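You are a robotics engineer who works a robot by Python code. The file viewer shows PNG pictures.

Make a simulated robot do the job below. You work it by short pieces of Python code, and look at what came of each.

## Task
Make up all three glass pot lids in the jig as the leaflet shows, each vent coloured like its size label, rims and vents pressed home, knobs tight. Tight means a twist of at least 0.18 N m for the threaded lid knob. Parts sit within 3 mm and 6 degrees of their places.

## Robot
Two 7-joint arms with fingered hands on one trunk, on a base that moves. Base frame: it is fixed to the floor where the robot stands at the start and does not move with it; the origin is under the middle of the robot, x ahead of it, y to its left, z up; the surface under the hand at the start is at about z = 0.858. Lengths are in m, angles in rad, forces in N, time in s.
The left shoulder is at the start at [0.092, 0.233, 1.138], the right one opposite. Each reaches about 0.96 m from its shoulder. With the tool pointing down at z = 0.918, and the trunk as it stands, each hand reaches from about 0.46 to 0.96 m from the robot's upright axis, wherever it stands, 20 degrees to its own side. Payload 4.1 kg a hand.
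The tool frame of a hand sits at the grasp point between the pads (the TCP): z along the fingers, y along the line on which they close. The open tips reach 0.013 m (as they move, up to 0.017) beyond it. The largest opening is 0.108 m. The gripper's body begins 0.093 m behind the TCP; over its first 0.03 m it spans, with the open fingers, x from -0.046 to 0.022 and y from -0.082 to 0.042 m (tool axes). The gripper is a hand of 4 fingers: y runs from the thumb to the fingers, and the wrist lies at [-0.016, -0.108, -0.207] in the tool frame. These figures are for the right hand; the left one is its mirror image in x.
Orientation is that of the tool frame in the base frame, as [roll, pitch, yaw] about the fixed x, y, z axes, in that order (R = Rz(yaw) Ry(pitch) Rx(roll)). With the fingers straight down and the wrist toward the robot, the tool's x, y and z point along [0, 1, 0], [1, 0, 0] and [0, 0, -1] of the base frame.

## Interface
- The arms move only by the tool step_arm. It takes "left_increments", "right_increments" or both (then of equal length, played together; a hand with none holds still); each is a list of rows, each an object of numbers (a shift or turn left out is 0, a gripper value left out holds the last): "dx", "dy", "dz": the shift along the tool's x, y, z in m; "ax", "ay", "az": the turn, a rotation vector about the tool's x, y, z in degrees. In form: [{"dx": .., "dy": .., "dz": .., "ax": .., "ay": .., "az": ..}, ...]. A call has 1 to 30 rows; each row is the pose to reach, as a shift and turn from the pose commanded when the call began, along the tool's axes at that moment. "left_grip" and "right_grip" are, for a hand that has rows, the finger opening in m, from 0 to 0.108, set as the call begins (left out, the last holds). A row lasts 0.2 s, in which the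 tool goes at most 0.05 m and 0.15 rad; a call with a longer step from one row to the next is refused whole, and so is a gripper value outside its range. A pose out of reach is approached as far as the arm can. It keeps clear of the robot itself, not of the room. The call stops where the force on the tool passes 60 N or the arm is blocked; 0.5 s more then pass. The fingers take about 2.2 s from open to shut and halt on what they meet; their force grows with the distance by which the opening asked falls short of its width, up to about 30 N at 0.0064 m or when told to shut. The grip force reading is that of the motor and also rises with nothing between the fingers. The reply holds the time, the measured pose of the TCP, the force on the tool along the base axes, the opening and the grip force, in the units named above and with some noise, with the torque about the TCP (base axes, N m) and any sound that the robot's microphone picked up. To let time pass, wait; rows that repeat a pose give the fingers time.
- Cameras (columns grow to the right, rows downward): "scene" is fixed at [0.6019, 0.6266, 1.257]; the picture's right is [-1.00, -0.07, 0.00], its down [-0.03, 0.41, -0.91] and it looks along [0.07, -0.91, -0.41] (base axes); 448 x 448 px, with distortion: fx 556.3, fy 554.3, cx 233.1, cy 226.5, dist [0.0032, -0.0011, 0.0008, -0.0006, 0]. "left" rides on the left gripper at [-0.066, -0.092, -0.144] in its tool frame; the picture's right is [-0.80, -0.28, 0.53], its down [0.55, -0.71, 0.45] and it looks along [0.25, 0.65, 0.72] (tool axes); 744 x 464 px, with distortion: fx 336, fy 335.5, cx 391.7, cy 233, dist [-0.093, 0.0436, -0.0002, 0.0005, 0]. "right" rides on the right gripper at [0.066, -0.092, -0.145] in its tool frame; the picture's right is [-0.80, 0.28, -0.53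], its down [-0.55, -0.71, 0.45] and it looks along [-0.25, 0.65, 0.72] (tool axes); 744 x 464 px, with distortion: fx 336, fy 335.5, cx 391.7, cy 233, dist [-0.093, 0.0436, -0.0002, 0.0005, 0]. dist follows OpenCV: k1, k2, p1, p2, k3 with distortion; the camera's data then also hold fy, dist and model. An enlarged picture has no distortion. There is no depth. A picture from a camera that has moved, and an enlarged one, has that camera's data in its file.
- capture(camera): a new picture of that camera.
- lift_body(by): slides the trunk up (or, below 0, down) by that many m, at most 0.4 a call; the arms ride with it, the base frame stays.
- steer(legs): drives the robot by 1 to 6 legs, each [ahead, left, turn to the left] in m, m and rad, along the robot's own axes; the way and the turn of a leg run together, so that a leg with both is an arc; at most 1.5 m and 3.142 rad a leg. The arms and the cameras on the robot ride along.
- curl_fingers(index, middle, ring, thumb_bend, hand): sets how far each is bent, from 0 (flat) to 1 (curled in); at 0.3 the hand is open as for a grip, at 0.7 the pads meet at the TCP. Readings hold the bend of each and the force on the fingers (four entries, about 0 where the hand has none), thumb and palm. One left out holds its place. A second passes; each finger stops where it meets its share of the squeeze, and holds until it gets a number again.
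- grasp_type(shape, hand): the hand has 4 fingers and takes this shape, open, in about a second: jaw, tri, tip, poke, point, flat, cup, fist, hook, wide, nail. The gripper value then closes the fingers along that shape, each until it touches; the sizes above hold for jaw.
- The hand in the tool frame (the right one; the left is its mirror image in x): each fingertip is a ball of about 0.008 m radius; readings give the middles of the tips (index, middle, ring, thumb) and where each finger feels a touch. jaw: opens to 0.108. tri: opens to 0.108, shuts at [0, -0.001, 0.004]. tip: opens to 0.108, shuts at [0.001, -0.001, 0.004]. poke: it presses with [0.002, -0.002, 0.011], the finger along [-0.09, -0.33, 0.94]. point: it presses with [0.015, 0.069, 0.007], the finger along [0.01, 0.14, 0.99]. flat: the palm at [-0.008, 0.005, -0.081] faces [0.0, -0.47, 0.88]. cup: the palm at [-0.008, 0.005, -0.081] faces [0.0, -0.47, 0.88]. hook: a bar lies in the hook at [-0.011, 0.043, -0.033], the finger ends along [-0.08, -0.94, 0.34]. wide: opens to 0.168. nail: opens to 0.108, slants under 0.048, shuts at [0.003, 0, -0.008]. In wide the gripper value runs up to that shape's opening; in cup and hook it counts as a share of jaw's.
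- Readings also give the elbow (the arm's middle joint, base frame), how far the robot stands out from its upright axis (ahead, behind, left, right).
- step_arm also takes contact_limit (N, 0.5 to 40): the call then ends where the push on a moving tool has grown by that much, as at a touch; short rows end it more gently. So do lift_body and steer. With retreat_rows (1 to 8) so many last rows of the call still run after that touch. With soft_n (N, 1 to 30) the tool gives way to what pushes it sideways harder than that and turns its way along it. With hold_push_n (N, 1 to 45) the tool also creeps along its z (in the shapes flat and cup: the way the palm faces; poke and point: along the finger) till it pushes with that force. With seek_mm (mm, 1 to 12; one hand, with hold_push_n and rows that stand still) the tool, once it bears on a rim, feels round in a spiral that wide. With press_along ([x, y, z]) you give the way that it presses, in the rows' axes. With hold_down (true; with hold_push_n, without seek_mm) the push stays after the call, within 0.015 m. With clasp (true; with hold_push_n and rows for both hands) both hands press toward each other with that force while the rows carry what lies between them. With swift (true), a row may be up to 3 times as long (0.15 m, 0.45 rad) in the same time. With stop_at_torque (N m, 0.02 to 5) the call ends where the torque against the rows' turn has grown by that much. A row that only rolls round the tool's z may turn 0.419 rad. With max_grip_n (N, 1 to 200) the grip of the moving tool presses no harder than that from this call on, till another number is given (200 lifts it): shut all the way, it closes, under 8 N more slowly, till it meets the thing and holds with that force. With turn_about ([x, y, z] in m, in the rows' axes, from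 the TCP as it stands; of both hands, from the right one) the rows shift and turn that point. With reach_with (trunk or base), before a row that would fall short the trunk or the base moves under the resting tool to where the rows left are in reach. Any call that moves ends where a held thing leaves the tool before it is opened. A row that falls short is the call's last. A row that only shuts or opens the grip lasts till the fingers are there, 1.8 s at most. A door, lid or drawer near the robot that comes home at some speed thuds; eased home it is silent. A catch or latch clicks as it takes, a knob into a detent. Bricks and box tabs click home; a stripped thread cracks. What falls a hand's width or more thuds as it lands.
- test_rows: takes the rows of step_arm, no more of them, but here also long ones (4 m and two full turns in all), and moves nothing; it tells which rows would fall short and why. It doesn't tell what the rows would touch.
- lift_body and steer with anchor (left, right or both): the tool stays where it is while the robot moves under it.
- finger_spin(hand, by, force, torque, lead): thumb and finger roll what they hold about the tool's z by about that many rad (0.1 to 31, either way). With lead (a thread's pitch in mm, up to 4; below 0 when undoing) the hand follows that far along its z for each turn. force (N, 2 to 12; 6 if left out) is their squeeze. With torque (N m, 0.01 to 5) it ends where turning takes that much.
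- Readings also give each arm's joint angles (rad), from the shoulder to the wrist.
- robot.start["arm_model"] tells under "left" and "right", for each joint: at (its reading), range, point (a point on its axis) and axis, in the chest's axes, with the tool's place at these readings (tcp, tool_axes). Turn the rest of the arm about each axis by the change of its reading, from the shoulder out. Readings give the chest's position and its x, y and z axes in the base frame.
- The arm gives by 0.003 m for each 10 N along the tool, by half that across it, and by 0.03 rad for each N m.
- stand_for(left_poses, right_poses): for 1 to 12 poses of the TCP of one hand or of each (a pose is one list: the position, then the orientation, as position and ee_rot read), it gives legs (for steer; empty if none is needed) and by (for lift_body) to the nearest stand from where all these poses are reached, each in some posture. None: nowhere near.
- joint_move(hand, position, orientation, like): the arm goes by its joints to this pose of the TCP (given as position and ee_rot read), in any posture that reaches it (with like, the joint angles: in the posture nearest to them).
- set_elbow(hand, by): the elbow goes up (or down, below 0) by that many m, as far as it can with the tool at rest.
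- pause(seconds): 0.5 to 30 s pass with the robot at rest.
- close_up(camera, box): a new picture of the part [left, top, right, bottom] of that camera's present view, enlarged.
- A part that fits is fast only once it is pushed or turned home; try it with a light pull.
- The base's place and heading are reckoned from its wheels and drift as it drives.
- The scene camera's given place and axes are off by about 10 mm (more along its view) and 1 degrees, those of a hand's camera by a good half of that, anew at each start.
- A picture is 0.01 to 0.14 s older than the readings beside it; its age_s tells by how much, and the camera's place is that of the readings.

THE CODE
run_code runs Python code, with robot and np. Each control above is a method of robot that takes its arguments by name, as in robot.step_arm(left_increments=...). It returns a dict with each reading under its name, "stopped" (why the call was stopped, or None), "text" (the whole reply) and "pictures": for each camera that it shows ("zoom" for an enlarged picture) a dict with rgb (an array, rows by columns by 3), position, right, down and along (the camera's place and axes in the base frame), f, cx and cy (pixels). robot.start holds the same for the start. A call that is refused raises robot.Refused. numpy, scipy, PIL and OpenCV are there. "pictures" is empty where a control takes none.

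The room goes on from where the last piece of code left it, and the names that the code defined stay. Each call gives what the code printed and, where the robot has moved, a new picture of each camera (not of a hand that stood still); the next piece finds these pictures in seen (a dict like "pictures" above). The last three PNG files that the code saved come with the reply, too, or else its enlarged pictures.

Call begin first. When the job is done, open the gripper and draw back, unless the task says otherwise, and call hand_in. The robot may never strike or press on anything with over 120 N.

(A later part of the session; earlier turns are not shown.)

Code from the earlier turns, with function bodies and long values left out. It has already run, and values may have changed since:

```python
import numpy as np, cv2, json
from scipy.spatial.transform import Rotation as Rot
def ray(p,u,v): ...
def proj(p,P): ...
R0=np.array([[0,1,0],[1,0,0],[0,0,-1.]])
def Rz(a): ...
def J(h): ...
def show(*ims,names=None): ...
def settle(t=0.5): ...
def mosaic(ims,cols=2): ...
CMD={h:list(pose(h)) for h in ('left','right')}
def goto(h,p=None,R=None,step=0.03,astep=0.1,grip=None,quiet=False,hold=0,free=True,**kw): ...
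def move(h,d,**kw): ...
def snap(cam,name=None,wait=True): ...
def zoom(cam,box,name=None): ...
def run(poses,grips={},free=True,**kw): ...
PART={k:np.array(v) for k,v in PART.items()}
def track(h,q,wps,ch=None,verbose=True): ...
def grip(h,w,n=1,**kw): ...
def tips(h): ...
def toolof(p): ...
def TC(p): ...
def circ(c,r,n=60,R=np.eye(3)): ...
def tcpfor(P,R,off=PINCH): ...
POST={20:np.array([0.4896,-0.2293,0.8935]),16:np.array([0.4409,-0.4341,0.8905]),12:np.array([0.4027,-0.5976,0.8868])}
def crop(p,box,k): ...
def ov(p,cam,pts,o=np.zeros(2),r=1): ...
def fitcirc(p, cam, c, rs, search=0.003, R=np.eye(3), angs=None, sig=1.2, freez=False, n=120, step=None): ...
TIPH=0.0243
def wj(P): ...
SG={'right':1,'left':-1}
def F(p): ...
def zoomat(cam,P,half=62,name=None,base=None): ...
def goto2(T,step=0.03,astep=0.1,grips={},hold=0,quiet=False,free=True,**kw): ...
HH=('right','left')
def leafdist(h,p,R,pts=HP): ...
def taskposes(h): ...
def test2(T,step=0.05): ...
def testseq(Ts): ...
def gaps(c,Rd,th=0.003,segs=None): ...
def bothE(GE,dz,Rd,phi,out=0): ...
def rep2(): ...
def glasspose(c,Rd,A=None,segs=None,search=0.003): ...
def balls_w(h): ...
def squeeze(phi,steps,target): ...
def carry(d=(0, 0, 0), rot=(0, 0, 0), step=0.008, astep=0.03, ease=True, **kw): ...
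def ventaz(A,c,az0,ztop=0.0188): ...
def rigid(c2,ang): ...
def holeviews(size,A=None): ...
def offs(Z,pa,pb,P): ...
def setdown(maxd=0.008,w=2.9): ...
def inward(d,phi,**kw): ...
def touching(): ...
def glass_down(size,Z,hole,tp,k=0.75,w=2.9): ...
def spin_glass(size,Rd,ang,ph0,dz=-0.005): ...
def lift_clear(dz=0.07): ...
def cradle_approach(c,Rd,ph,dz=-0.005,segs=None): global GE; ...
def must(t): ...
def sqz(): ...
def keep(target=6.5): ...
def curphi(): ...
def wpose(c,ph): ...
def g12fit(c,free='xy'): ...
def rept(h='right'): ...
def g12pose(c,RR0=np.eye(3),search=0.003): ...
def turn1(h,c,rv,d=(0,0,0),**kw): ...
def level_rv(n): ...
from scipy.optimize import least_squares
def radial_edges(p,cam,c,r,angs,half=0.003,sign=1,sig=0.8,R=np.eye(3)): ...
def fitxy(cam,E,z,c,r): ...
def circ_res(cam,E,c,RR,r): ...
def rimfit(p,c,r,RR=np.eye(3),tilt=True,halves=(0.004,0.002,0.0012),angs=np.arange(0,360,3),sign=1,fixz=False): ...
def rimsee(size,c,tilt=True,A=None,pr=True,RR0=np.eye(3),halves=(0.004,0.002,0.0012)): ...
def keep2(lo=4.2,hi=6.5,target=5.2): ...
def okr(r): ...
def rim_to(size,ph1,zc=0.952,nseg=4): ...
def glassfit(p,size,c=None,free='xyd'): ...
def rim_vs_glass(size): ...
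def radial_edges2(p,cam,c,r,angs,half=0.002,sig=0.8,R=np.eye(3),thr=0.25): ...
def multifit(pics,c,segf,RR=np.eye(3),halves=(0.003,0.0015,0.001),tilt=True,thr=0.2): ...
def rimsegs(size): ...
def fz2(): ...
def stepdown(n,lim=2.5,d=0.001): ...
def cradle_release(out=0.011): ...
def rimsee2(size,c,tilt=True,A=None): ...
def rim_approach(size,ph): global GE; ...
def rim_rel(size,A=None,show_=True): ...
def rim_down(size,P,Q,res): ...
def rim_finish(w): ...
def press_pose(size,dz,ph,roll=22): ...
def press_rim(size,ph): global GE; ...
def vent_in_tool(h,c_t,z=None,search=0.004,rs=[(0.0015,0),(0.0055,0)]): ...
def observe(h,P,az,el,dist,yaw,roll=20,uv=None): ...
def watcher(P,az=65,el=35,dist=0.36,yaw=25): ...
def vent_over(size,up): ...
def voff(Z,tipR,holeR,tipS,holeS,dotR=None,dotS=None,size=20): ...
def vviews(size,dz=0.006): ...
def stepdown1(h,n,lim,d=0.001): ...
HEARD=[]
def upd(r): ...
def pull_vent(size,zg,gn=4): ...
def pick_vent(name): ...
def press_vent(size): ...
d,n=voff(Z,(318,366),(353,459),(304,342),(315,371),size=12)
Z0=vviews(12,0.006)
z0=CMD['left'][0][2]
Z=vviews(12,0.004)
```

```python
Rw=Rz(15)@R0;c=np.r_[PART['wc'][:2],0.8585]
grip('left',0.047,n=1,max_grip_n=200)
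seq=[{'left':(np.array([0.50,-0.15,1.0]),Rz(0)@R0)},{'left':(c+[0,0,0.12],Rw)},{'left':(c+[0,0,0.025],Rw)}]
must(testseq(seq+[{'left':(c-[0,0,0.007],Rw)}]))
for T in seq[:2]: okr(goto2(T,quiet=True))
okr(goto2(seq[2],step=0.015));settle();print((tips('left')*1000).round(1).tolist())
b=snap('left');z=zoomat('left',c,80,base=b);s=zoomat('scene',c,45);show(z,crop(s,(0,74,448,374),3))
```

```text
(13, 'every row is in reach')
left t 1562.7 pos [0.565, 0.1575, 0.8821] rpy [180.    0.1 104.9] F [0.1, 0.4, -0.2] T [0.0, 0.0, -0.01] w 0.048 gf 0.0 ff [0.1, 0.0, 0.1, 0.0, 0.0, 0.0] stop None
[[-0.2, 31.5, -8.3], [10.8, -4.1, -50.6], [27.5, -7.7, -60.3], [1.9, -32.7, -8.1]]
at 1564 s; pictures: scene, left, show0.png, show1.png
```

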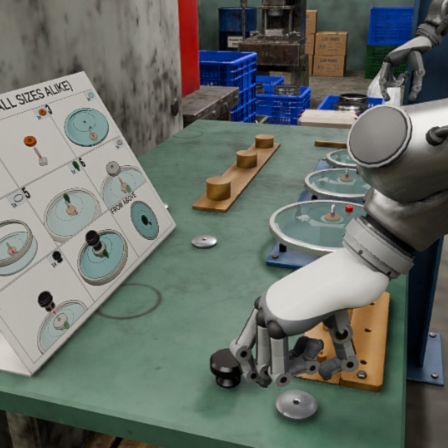

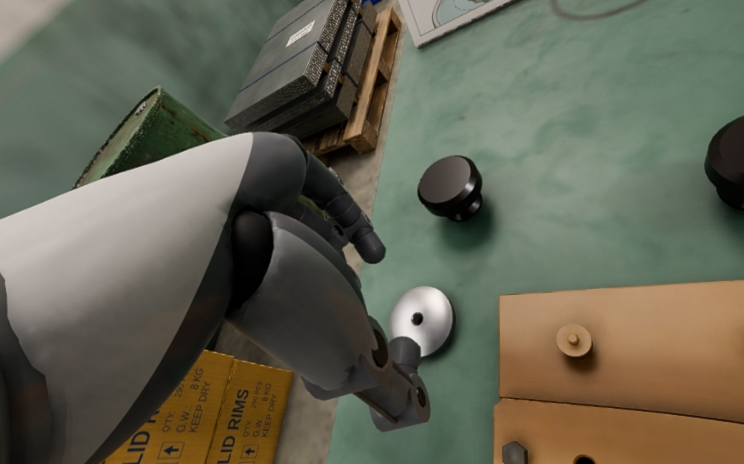

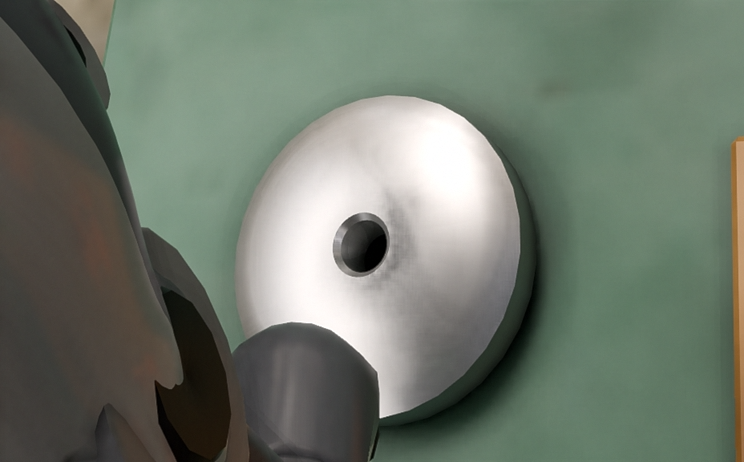

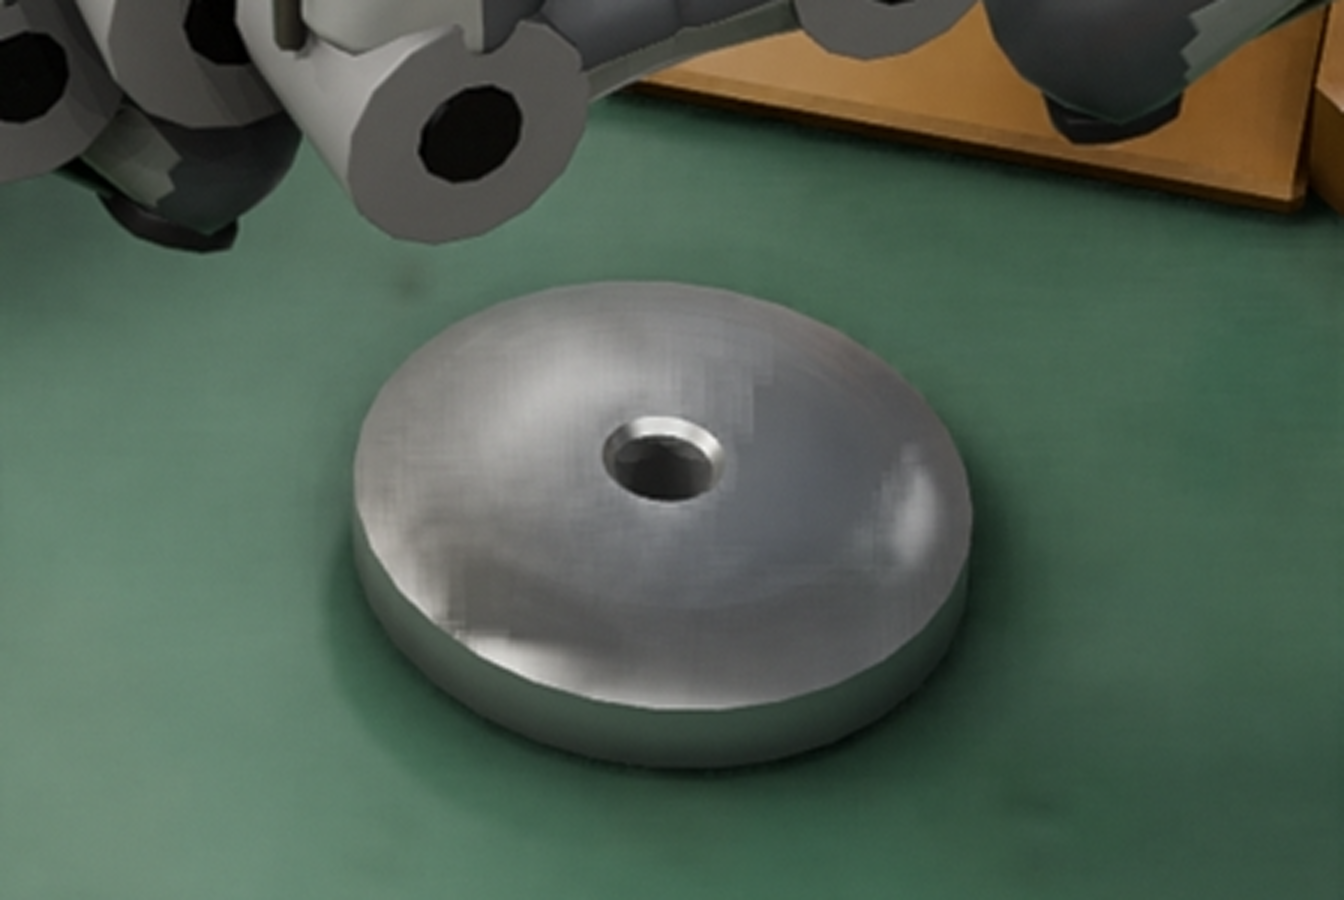

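```python
cam=F(z);hc,sc=fitcirc(z,cam,np.r_[c[:2],0.8585],[(0.0044,0)],0.006);print(hc,sc)
x=[hc[0],hc[1],0.022]
for hf in (0.003,0.001):
    E=radial_edges2(z,cam,np.array([x[0],x[1],0.855]),x[2],np.arange(0,360,4),hf);x,e,n=fitxy(cam,E,0.855,x,x[2])
print(x,e,n)
cs=F(s);xs=[hc[0],hc[1],0.022]
for hf in (0.004,0.001):
    E=radial_edges2(s,cs,np.array([xs[0],xs[1],0.855]),xs[2],np.arange(0,360,4),hf);xs,e,n=fitxy(cs,E,0.855,xs,xs[2])
print(xs,e,n)
show(ov(z,cam,np.vstack([circ([x[0],x[1],0.855],x[2],40),circ([x[0],x[1],0.850],x[2],40),circ([x[0],x[1],0.8585],0.0044,16)]),r=0.7))
```

```text
[0.564  0.16   0.8585] 0.9338310956954956
[0.5641 0.1599 0.0211] 0.0258121463354629 74
[0.5663 0.1578 0.021 ] 0.04220979289602626 90
at 1564 s; pictures: show0.png
```

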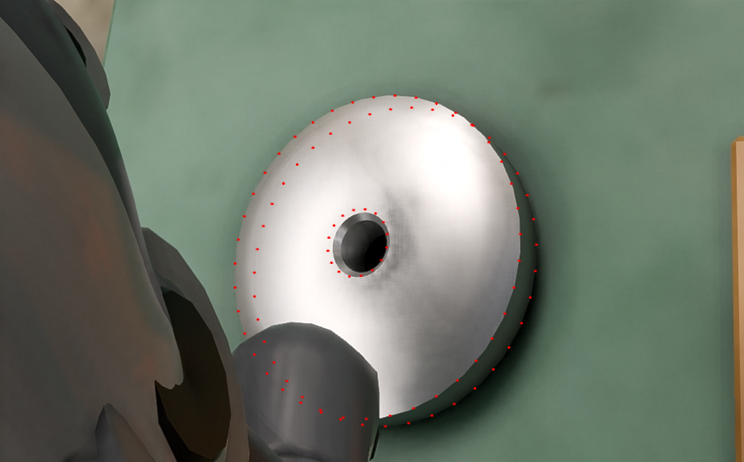

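```python
SWR=0.021
def sw_in_tool(h,ct,tilt=False,RR=np.eye(3),search=0.004):
    # ct: centre of the edge's top circle in the tool frame
    b=snap(h);u,v=proj(TC(b),ct);z=zoom(h,[u-80,v-50,u+80,v+50]);cam=TC(z);ct=np.array(ct,float)
    c1,sc=fitcirc(z,cam,ct+RR[:,2]*-0.003,[(0.0042,0)],search,R=RR);c1=c1+RR[:,2]*0.003
    for hf in (0.002,0.0008):
        E=radial_edges2(z,cam,c1,SWR,np.arange(0,360,4),hf,R=RR);D=(np.array([ray(cam,u,v) for u,v in E]),)
        def un(x): return c1+np.r_[x[:2],x[2] if tilt else 0]*1e-3,(Rot.from_rotvec([x[3]*0.02,x[4]*0.02,0]).as_matrix()@RR if tilt else RR)
        s=least_squares(lambda x:np.r_[circ_res(cam,D,*un(x),SWR)*4,x*0.05],np.zeros(5),loss='cauchy',f_scale=0.3);c1,RR=un(s.x)
    print('  washer in tool',(c1*1000).round(2),'tilt',np.degrees(RR[:2,2]).round(1),'score',round(sc,2),'res',round(np.median(abs(s.fun[:-5])),2),len(E))
    im=ov(z,cam,np.vstack([circ(c1,SWR,40,RR),circ(c1-RR[:,2]*0.003,0.0042,16,RR)]),r=0.7)
    return c1,RR,im
def pick_sw(h,c,NM):
    P,Rr=CMD[h];ct,_,im=sw_in_tool(h,Rr.T@(np.r_[c[:2],0.855]-P),search=0.007);d=ct-NM;d[2]=0;assert np.linalg.norm(d)<0.009
    move(h,CMD[h][1]@d,quiet=True);okr(move(h,[0,0,0.860-CMD[h][0][2]],step=0.004,quiet=True,contact_limit=3))
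    ct,_,im=sw_in_tool(h,NM+[0,0,0.005],search=0.002);d=ct-NM;d[2]=0;assert np.linalg.norm(d)<0.0025
    move(h,CMD[h][1]@d+[0,0,0.854-CMD[h][0][2]],quiet=True,free=False,step=0.002)
    stepdown1(h,8,1.0,0.0007);rept(h);s1=zoomat('scene',c,45)
    run({h:[tuple(CMD[h])]*8},{h:0.0},hold_push_n=3,max_grip_n=5);settle();rept(h);s2=zoomat('scene',c,45)
    move(h,[0,0,0.005],step=0.001,quiet=True,free=False);settle(1.0);rept(h);s3=zoomat('scene',c,45)
    ct,RR,im2=sw_in_tool(h,NM+[0,0,-0.004],tilt=True,search=0.003)
    show(mosaic([crop(x,(24,104,424,344),2) for x in (s1,s2,s3)]+[im2],2));return ct,RR
ct,RR=pick_sw('left',np.r_[x[:2],0.855],np.array([0.0004,0.0006,0]))
```

```text
washer in tool [ 2.73 -0.72 28.32] tilt [0. 0.] score 1.33 res 0.33 74
  washer in tool [-0.   -0.29  5.  ] tilt [0. 0.] score 1.0 res 0.28 69
   0.8533 [0.17, -0.1, -0.05]
   0.8526 [-0.16, 0.11, -0.07]
   0.8519 [-0.23, 0.04, 0.15]
   0.8512 [-0.19, 0.04, 0.24]
   0.8505 [0.01, 0.57, 1.85]
  F [0.01, 0.57, 1.85] w 0.0478 gf 0.0 ff [2.7, 0.0, 0.0, 0.1, 0.0, 0.0]
     index tip [-0.2 31.5 -8.3] touch [-4.1 30.2  1.1] rel [-3.9 -1.3  9.4]
  F [-0.36, -0.44, 2.61] w 0.0346 gf 4.6 ff [3.7, 0.0, 0.1, 0.1, 3.9, 0.0]
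     index tip [-1.1 23.4 -8.4] touch [-0.5 19.5 -4. ] rel [ 0.6 -3.9  4.4]
     thumb tip [  1.1 -25.5  -8.4] touch [  1.9 -21.2  -3.1] rel [0.8 4.3 5.3]
  F [-0.1, 0.05, -0.16] w 0.0332 gf 5.1 ff [3.8, 0.0, 0.0, 0.0, 3.7, 0.0]
     index tip [-2.2 23.1 -7.8] touch [ 2.3 19.5 -0.6] rel [ 4.5 -3.6  7.2]
     thumb tip [  0.5 -25.6  -8.9] touch [  4.9 -20.5  -0.3] rel [4.4 5.1 8.6]
  washer in tool [ 0.31  0.66 -3.56] tilt [ 5.5 -1.5] score 0.94 res 0.17 52
at 1579 s; pictures: scene, left, show0.png
```

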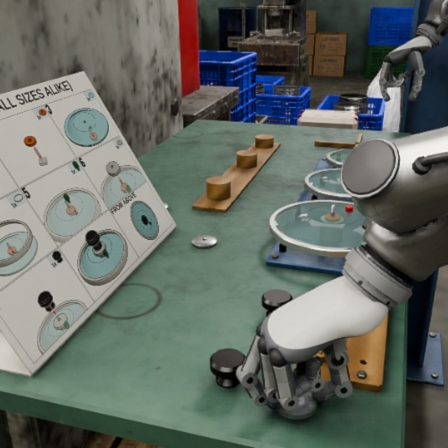

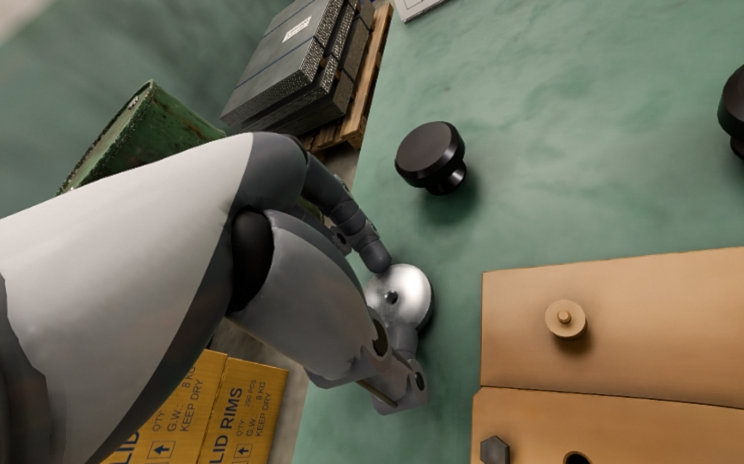

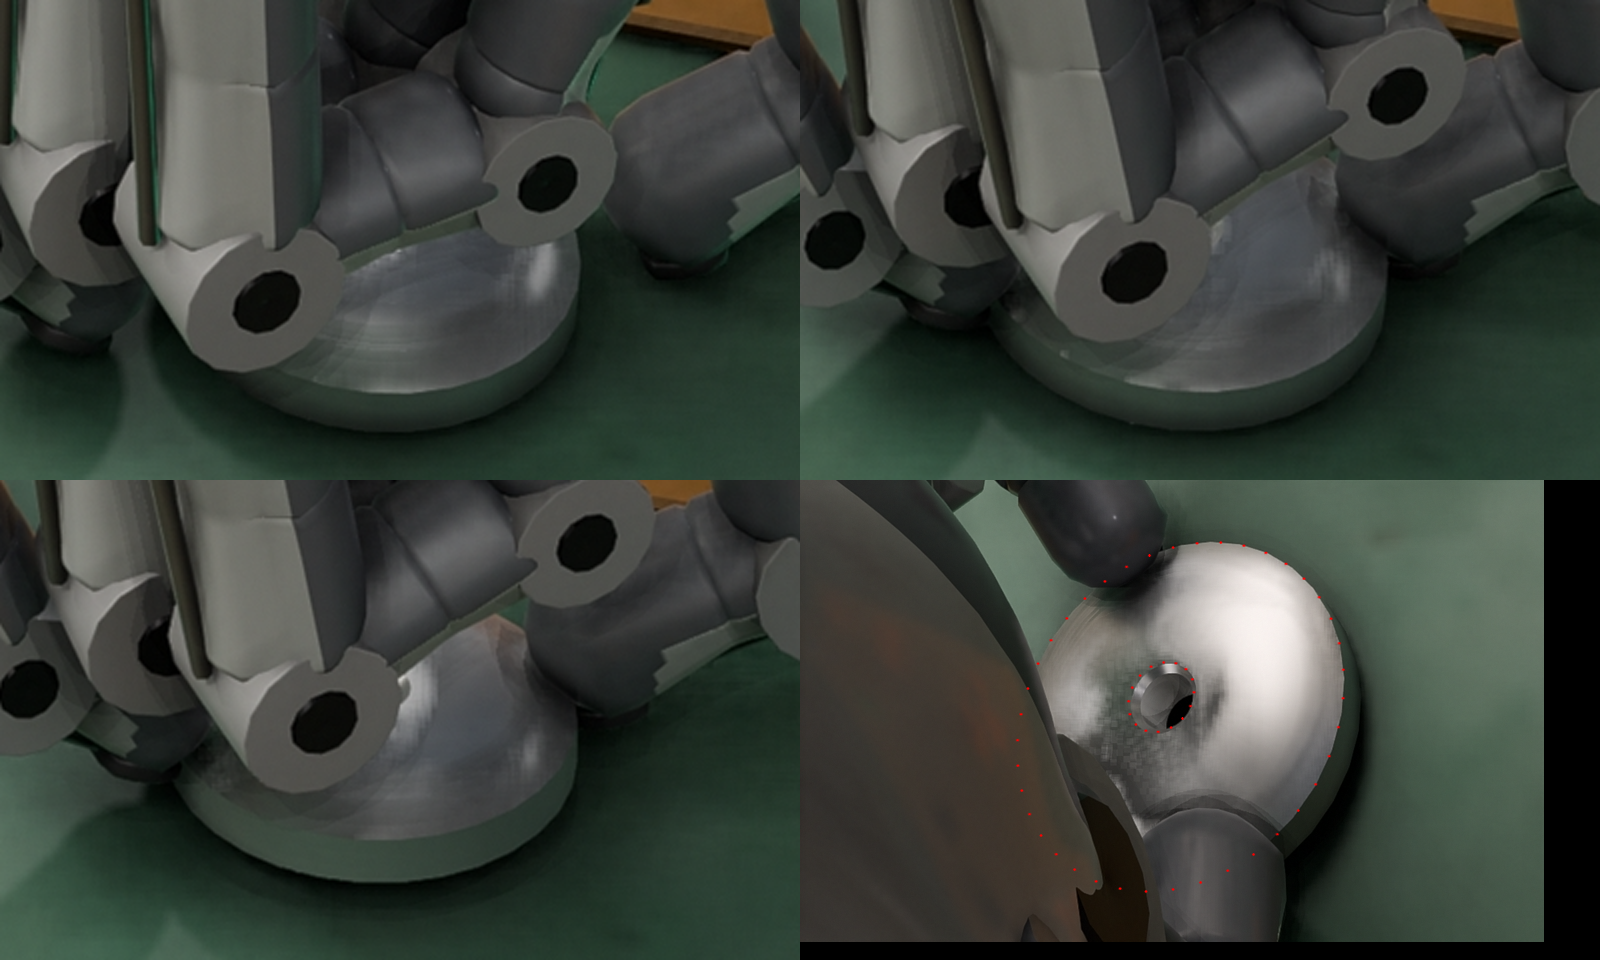

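```python
move('left',[0,0,0.005],step=0.001,quiet=True,free=False);settle(1.0);rept('left')
ct,RR,im1=sw_in_tool('left',ct,tilt=True,RR=RR,search=0.002)
settle(4.0);rept('left')
ct,RR,im2=sw_in_tool('left',ct,tilt=True,RR=RR,search=0.002)
s=zoomat('scene',c+[0,0,0.005],45);show(mosaic([im2,crop(s,(24,104,424,344),2)]))
```

```text
F [0.21, 0.06, -0.21] w 0.0332 gf 4.8 ff [3.7, 0.1, 0.0, 0.1, 3.7, 0.1]
     index tip [-2.2 23.1 -7.8] touch [ 2.6 19.6 -0.7] rel [ 4.8 -3.5  7.1]
     thumb tip [  0.5 -25.6  -8.9] touch [  6.2 -19.9  -0.9] rel [5.7 5.7 8. ]
  washer in tool [ 0.34  0.74 -3.28] tilt [ 6.5 -1.4] score 1.02 res 0.15 53
  F [0.0, 0.11, -0.08] w 0.0332 gf 4.7 ff [3.7, 0.0, 0.1, 0.1, 3.7, 0.1]
     index tip [-2.2 23.1 -7.8] touch [ 3.2 20.6 -1.3] rel [ 5.4 -2.5  6.5]
     thumb tip [  0.5 -25.6  -8.9] touch [  5.6 -20.7  -1.2] rel [5.1 4.9 7.7]
  washer in tool [ 0.44  0.96 -2.94] tilt [ 6.7 -1.2] score 1.01 res 0.16 52
at 1587 s; pictures: scene, left, show0.png
```

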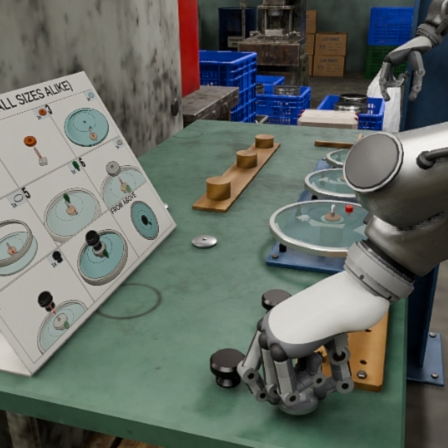

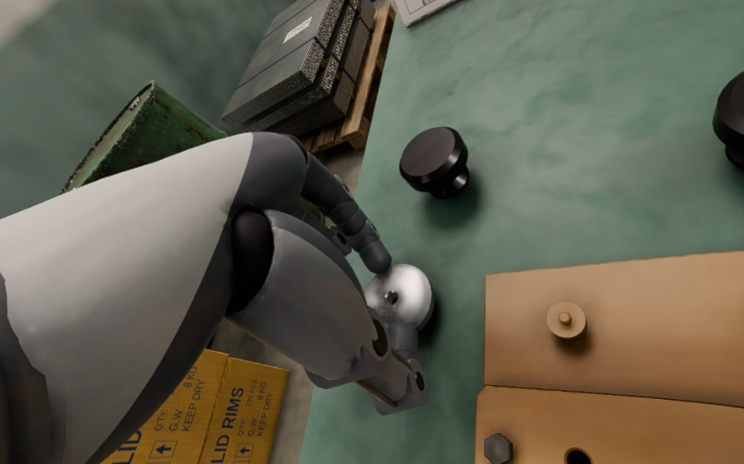

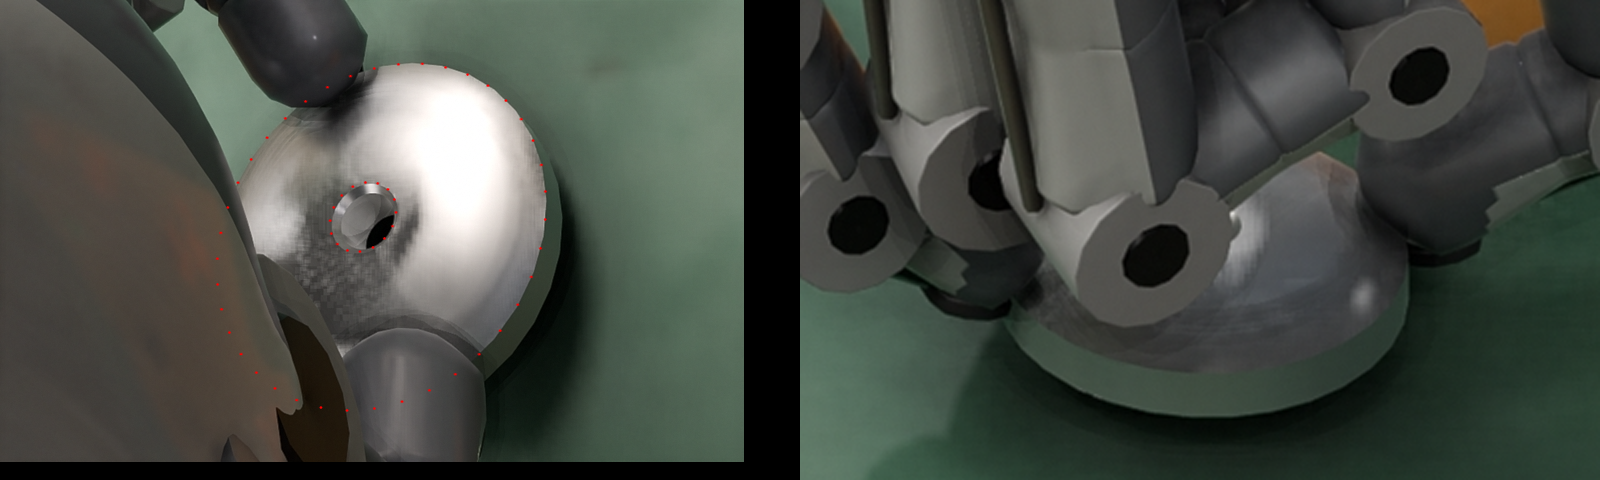

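```python
def levelR(yaw,RR):
    R=Rz(yaw)@R0;n=-(R@RR[:,2]);return Rot.from_rotvec(np.radians(level_rv(n))).as_matrix()@R if n[2]<0.99999 else R
def sight_tip(h,size,R,hole,side=0.03,up=0.012,search=0.004):
    tip=POST[size]+[0,0,TIPH];o=-SG[h]*np.r_[R[:2,0],0]*side+[0,0,up]
    a,b=(tcpfor(tip+o+[0,0,0.05],R,hole),R),(tcpfor(tip+o,R,hole),R)
    must(testseq([{h:a},{h:b},{h:(tcpfor(tip-[0,0,0.018],R,hole),R)}]))
    okr(goto(h,*a,step=0.02,astep=0.07,quiet=True));okr(goto(h,*b,step=0.01,quiet=True))
    out=[]
    for k in range(2):
        b_=snap(h);z=zoomat(h,tip,62,base=b_);cam=F(z);c,sc=fitcirc(z,cam,tip,[(0.0018,0)],search,n=40)
        P,Rr=toolof(z);out.append(Rr.T@(c-P))
    t=CMD[h][0]+Rr@np.mean(out,0)
    print('  tip',t,'vs',tip,'score',round(sc,2),(np.array(out)*1000).round(1).tolist())
    return t,ov(z,cam,circ(c,0.0018,16),r=0.7),Rr
def sw_hover(h,size,yaw,ct,RR,gap=0.003):
    R=levelR(yaw,RR);hole=ct+RR[:,2]*0.005
    t,i1,Rr=sight_tip(h,size,R,hole)
    ct,RR,i2=sw_in_tool(h,ct,tilt=True,RR=RR,search=0.002);hole=ct+RR[:,2]*0.005
    print('  world tilt',np.degrees((Rr@RR[:,2])[:2]).round(1))
    okr(goto(h,t+[0,0,0.012]-Rr@hole,step=0.008,quiet=True,free=False));okr(goto(h,t+[0,0,gap]-Rr@hole,step=0.003,quiet=True,free=False))
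    settle();s=zoomat('scene',t,38);ss=crop(s,(99,124,349,324),3)
    m=np.vstack([circ(t+[0,0,gap],SWR,40),circ(t,0.0018,10),circ(t-[0,0,0.016],0.003,10)])
    show(mosaic([i1,i2]),ov(ss,F(ss),m,r=1));return t,ct,RR,ss
move('left',[0,0,0.10],step=0.012,quiet=True)
t,ct,RR,ss=sw_hover('left',20,-35,ct,RR)
```

```text
(7, 'every row is in reach')
  tip [ 0.487  -0.2306  0.9194] vs [ 0.4887 -0.2309  0.9193] score 0.72 [[-28.0, -1.3, 17.7], [-28.0, -1.3, 17.7]]
  washer in tool [2.05 4.64 3.93] tilt [12.8  2. ] score 0.94 res 0.3 54
  world tilt [6.3 3.1]
at 1600 s; pictures: scene, left, show0.png, show1.png
```

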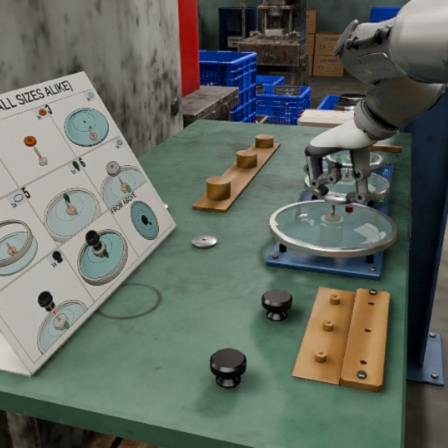

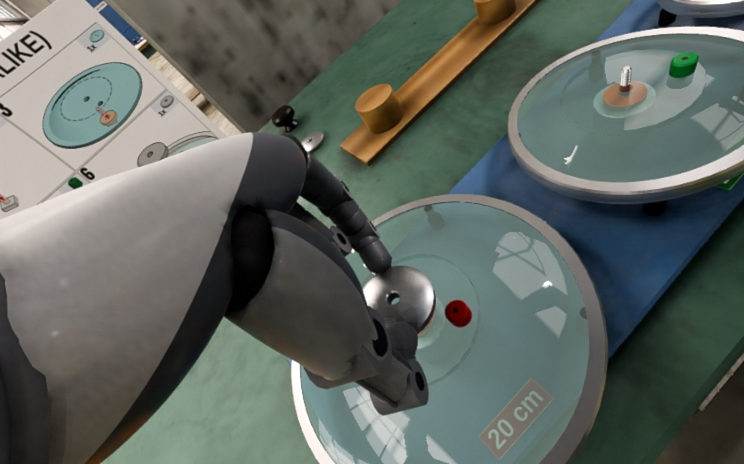

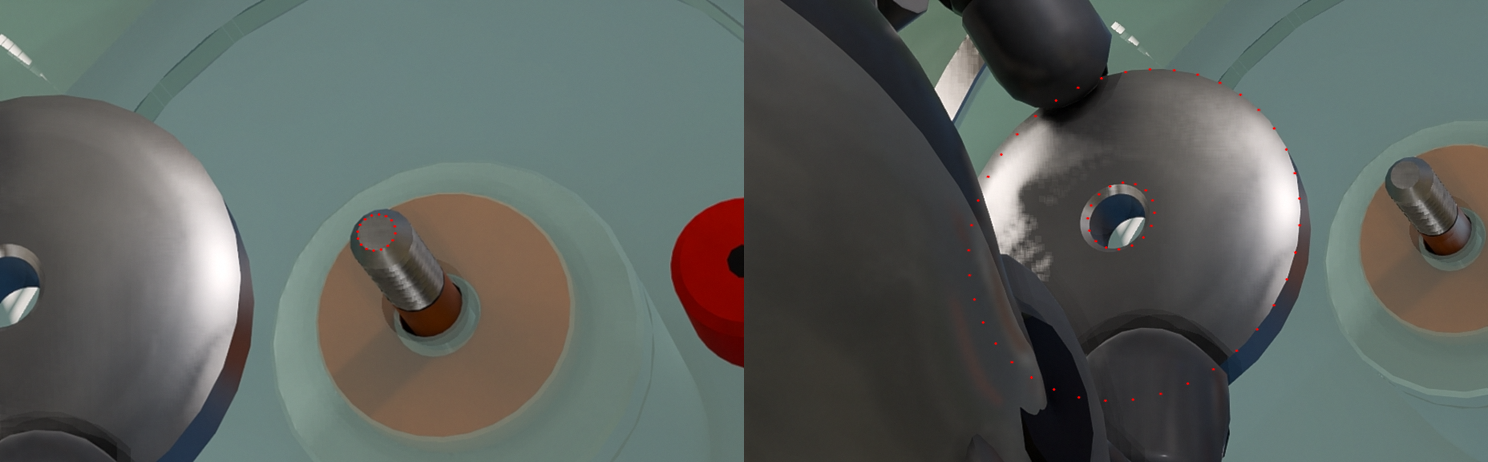

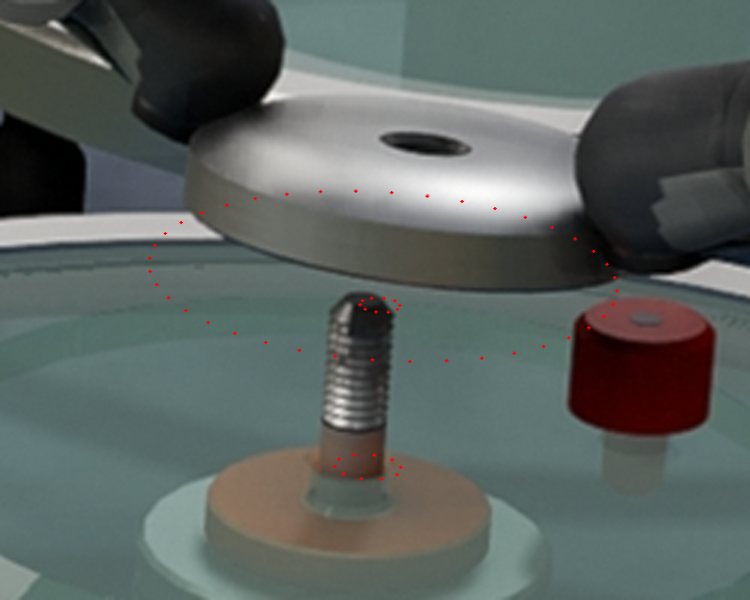

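```python
def sw_in_tool2(h,ct,RR,z0=-0.003,sz=0.0006):
    b=snap(h,wait=False);u,v=proj(TC(b),ct);z=zoom(h,[u-80,v-50,u+80,v+50]);cam=TC(z);ct=np.array(ct,float)
    c1,sc=fitcirc(z,cam,ct+RR[:,2]*-0.003,[(0.0042,0)],0.003,R=RR);c1=c1+RR[:,2]*0.003
    s_=SG[h];ao=(np.arange(-66,68,4)+(0 if s_>0 else 180))
    for hf in (0.002,0.001,0.0006):
        O=[]
        for r,dz,an,hh in ((SWR,0,ao,hf),(0.0042,-0.003,np.arange(0,360,10),min(hf,0.0006))):
            E=radial_edges2(z,cam,c1+RR[:,2]*dz,r,an,hh,R=RR,thr=0.15);O.append(((np.array([ray(cam,u,v) for u,v in E]),),r,dz))
        def un(x): return c1+x[:3]*1e-3,Rot.from_rotvec([x[3]*0.02,x[4]*0.02,0]).as_matrix()@RR
        def f(x):
            cc,Q=un(x);return np.concatenate([circ_res(cam,D,cc+Q[:,2]*dz,Q,r)*4 for D,r,dz in O]+[[(cc[2]-z0)/sz*0.3],x*0.02])
        s=least_squares(f,np.zeros(5),loss='soft_l1',f_scale=0.3);c1,RR=un(s.x)
    print('  washer in tool',(c1*1000).round(2),'tilt',np.degrees(RR[:2,2]).round(1),'score',round(sc,2),'res',round(np.median(abs(s.fun[:-6])),2),[len(o[0][0]) for o in O])
    im=ov(z,cam,np.vstack([circ(c1,SWR,40,RR),circ(c1+RR[:,2]*0.005,SWR,40,RR),circ(c1-RR[:,2]*0.003,0.0042,16,RR)]),r=0.7)
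    return c1,RR,im
ct,RR,im=sw_in_tool2('left',np.array([0.0004,0.001,-0.003]),Rot.from_rotvec([0.02,0.17,0]).as_matrix());show(im);rept('left')
print('world tilt',np.degrees((CMD['left'][1]@RR[:,2])[:2]).round(1))
```

```text
washer in tool [ 0.38  1.1  -1.8 ] tilt [13.1 -0.9] score 0.86 res 0.3 [33, 34]
  F [0.06, -0.22, -0.31] w 0.0332 gf 4.8 ff [3.6, 0.0, 0.0, 0.0, 3.7, 0.1]
     index tip [-2.2 23.1 -7.8] touch [ 4.2 19.6 -0.8] rel [ 6.4 -3.5  7. ]
     thumb tip [  0.5 -25.6  -8.9] touch [  6.4 -20.   -1.2] rel [5.9 5.6 7.7]
world tilt [4.  5.1]
at 1600 s; pictures: show0.png
```

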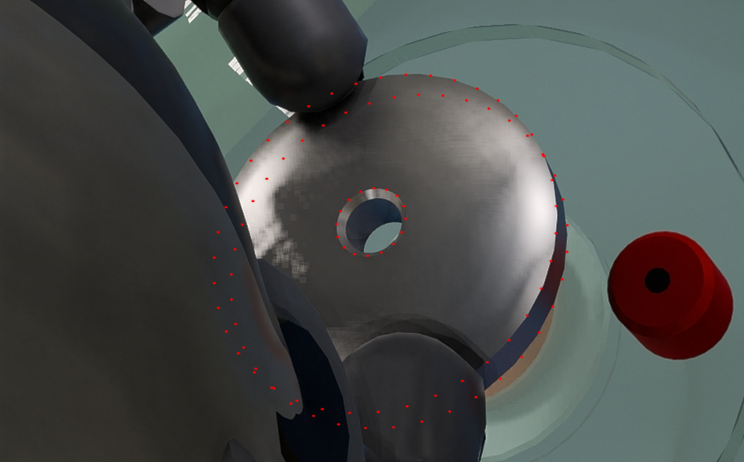

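```python
def sw_align(h,t,ct,RR,gap):
    P,R=CMD[h];hw=P+R@(ct+RR[:,2]*0.005);n=-(R@RR[:,2])
    okr(turn1(h,hw,level_rv(n),d=t+[0,0,gap]-hw,step=0.003));settle()
    ct,RR,im=sw_in_tool2(h,ct,RR,z0=ct[2]);P,R=CMD[h];hw=P+R@(ct+RR[:,2]*0.005)
    print('  hole-tip',((hw-t)*1000).round(1),'world tilt',np.degrees((R@RR[:,2])[:2]).round(1))
    s=zoomat('scene',t,38);ss=crop(s,(99,124,349,324),3);show(mosaic([im,ss]));return ct,RR,ss
ct,RR,ss=sw_align('left',t,ct,RR,0.003)
```

```text
washer in tool [ 0.37  1.09 -1.77] tilt [13.6 -0.8] score 0.98 res 0.29 [34, 35]
  hole-tip [0. 0. 3.] world tilt [0.4 0.4]
at 1602 s; pictures: scene, left, show0.png
```

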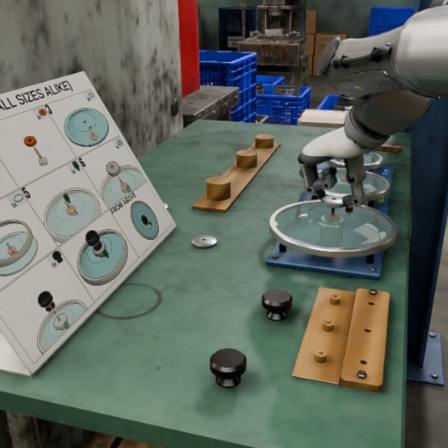

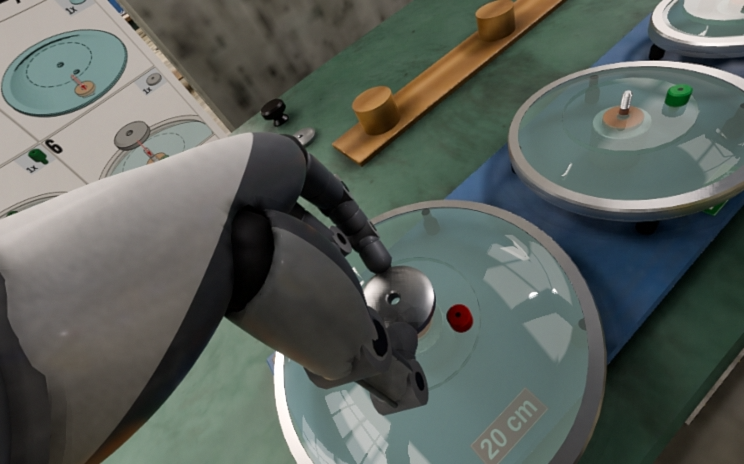

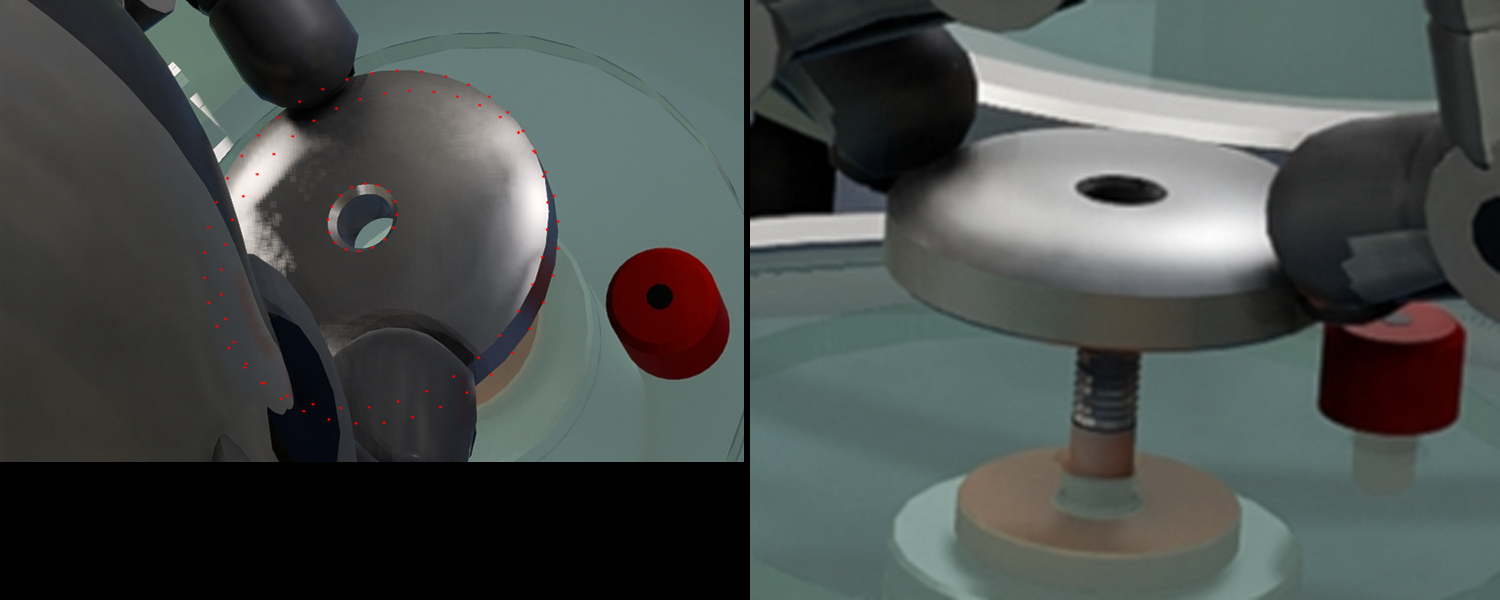

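```python
z0=CMD['left'][0][2]
r=move('left',[0.0002,0,-0.013],step=0.001,free=False,contact_limit=1.5);settle();print('down',z0-CMD['left'][0][2]);rept('left')
ct,RR,im=sw_in_tool2('left',ct,RR,z0=ct[2]);s=zoomat('scene',t,38);ss=crop(s,(99,124,349,324),3);show(mosaic([im,ss]))
```

```text
left t 1604.6 pos [0.4871, -0.2299, 0.9127] rpy [179.1  13.2  55.2] F [-1.2, -0.4, 0.2] T [0.01, -0.02, 0.01] w 0.0332 gf 5.2 ff [3.7, 0.1, 0.0, 0.1, 3.7, 0.0] stop None
down 0.013000000000000012
  F [-0.09, -0.07, -0.58] w 0.0332 gf 5.2 ff [3.6, 0.1, 0.0, 0.1, 3.6, 0.1]
     index tip [-2.2 23.1 -7.8] touch [ 3.2 19.9 -1. ] rel [ 5.4 -3.2  6.8]
     thumb tip [  0.5 -25.6  -8.9] touch [  5.7 -20.9  -0.9] rel [5.2 4.7 8. ]
  washer in tool [ 0.52  1.31 -1.16] tilt [14.2 -0.4] score 0.88 res 0.34 [34, 33]
at 1605 s; pictures: scene, left, show0.png
```

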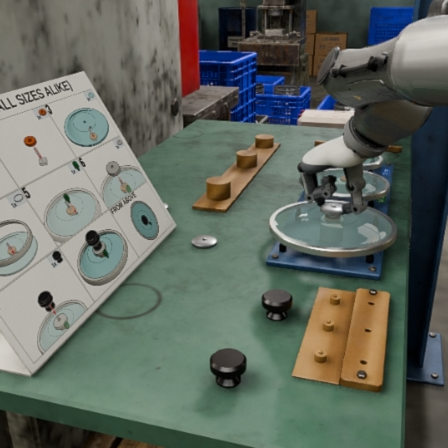

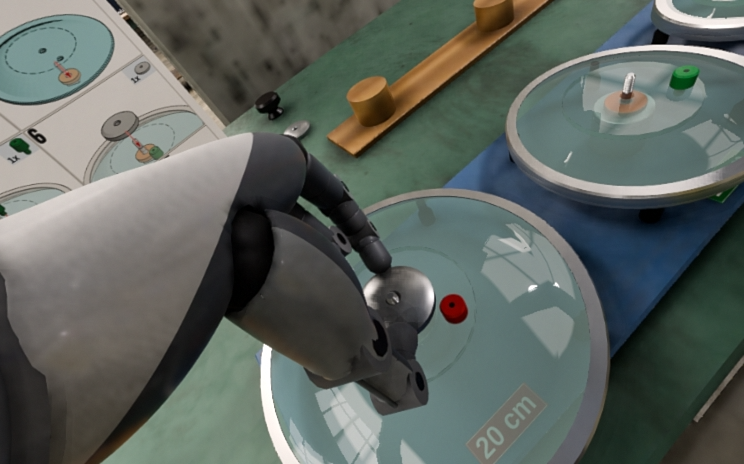

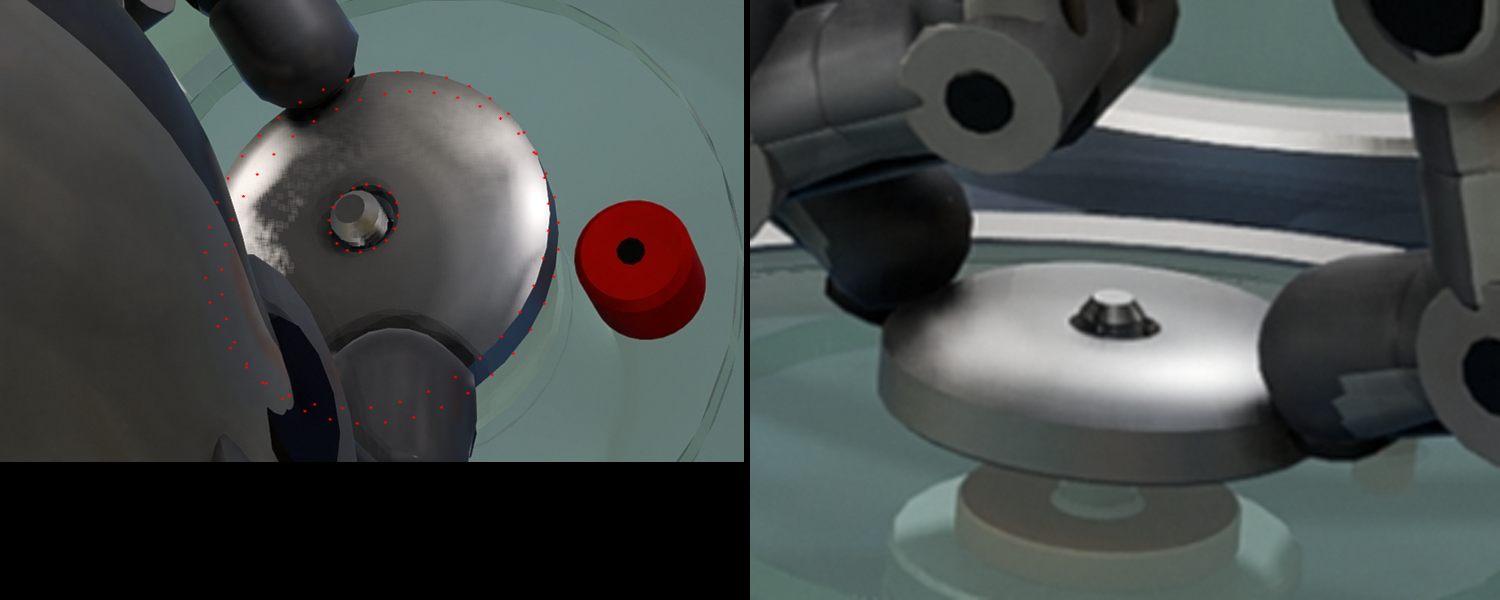

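```python
def sw_finish(h,t):
    z0=CMD[h][0][2]
    r=move(h,[0,0,-0.008],step=0.001,free=False,contact_limit=1.5);settle();print('down',z0-CMD[h][0][2])
    grip(h,0.047,n=4);grip(h,0.047,n=2);settle();rept(h)
    move(h,[0,0,0.02],step=0.003,quiet=True);move(h,[0,0,0.05],step=0.012,quiet=True)
    s=zoomat('scene',t,38);z=zoomat(h,t,80,base=snap(h));show(mosaic([z,crop(s,(99,124,349,324),3)]))
sw_finish('left',t)
```

```text
! ["stopped in row 8 (left hand): the force on the tool changed by as much as was asked; the commanded pose now lies on the row's line, as far along as the tool got"]
left t 1607.2 pos [0.4865, -0.2305, 0.9084] rpy [179.1  13.1  55.2] F [-0.5, 0.1, 0.3] T [-0.02, 0.01, -0.01] w 0.0333 gf 4.9 ff [3.8, 0.0, 0.0, 0.1, 3.6, 0.1] stop stopped in row 8 (left hand): the force on the tool changed by as much as was asked; the commanded pose now lies on the row's line, as far along as the tool got
down 0.004273614291425143
  F [-0.09, 0.25, 0.11] w 0.0475 gf 0.0 ff [0.0, 0.0, 0.0, 0.0, 0.0, 0.1]
at 1614 s; pictures: scene, left, show0.png
```

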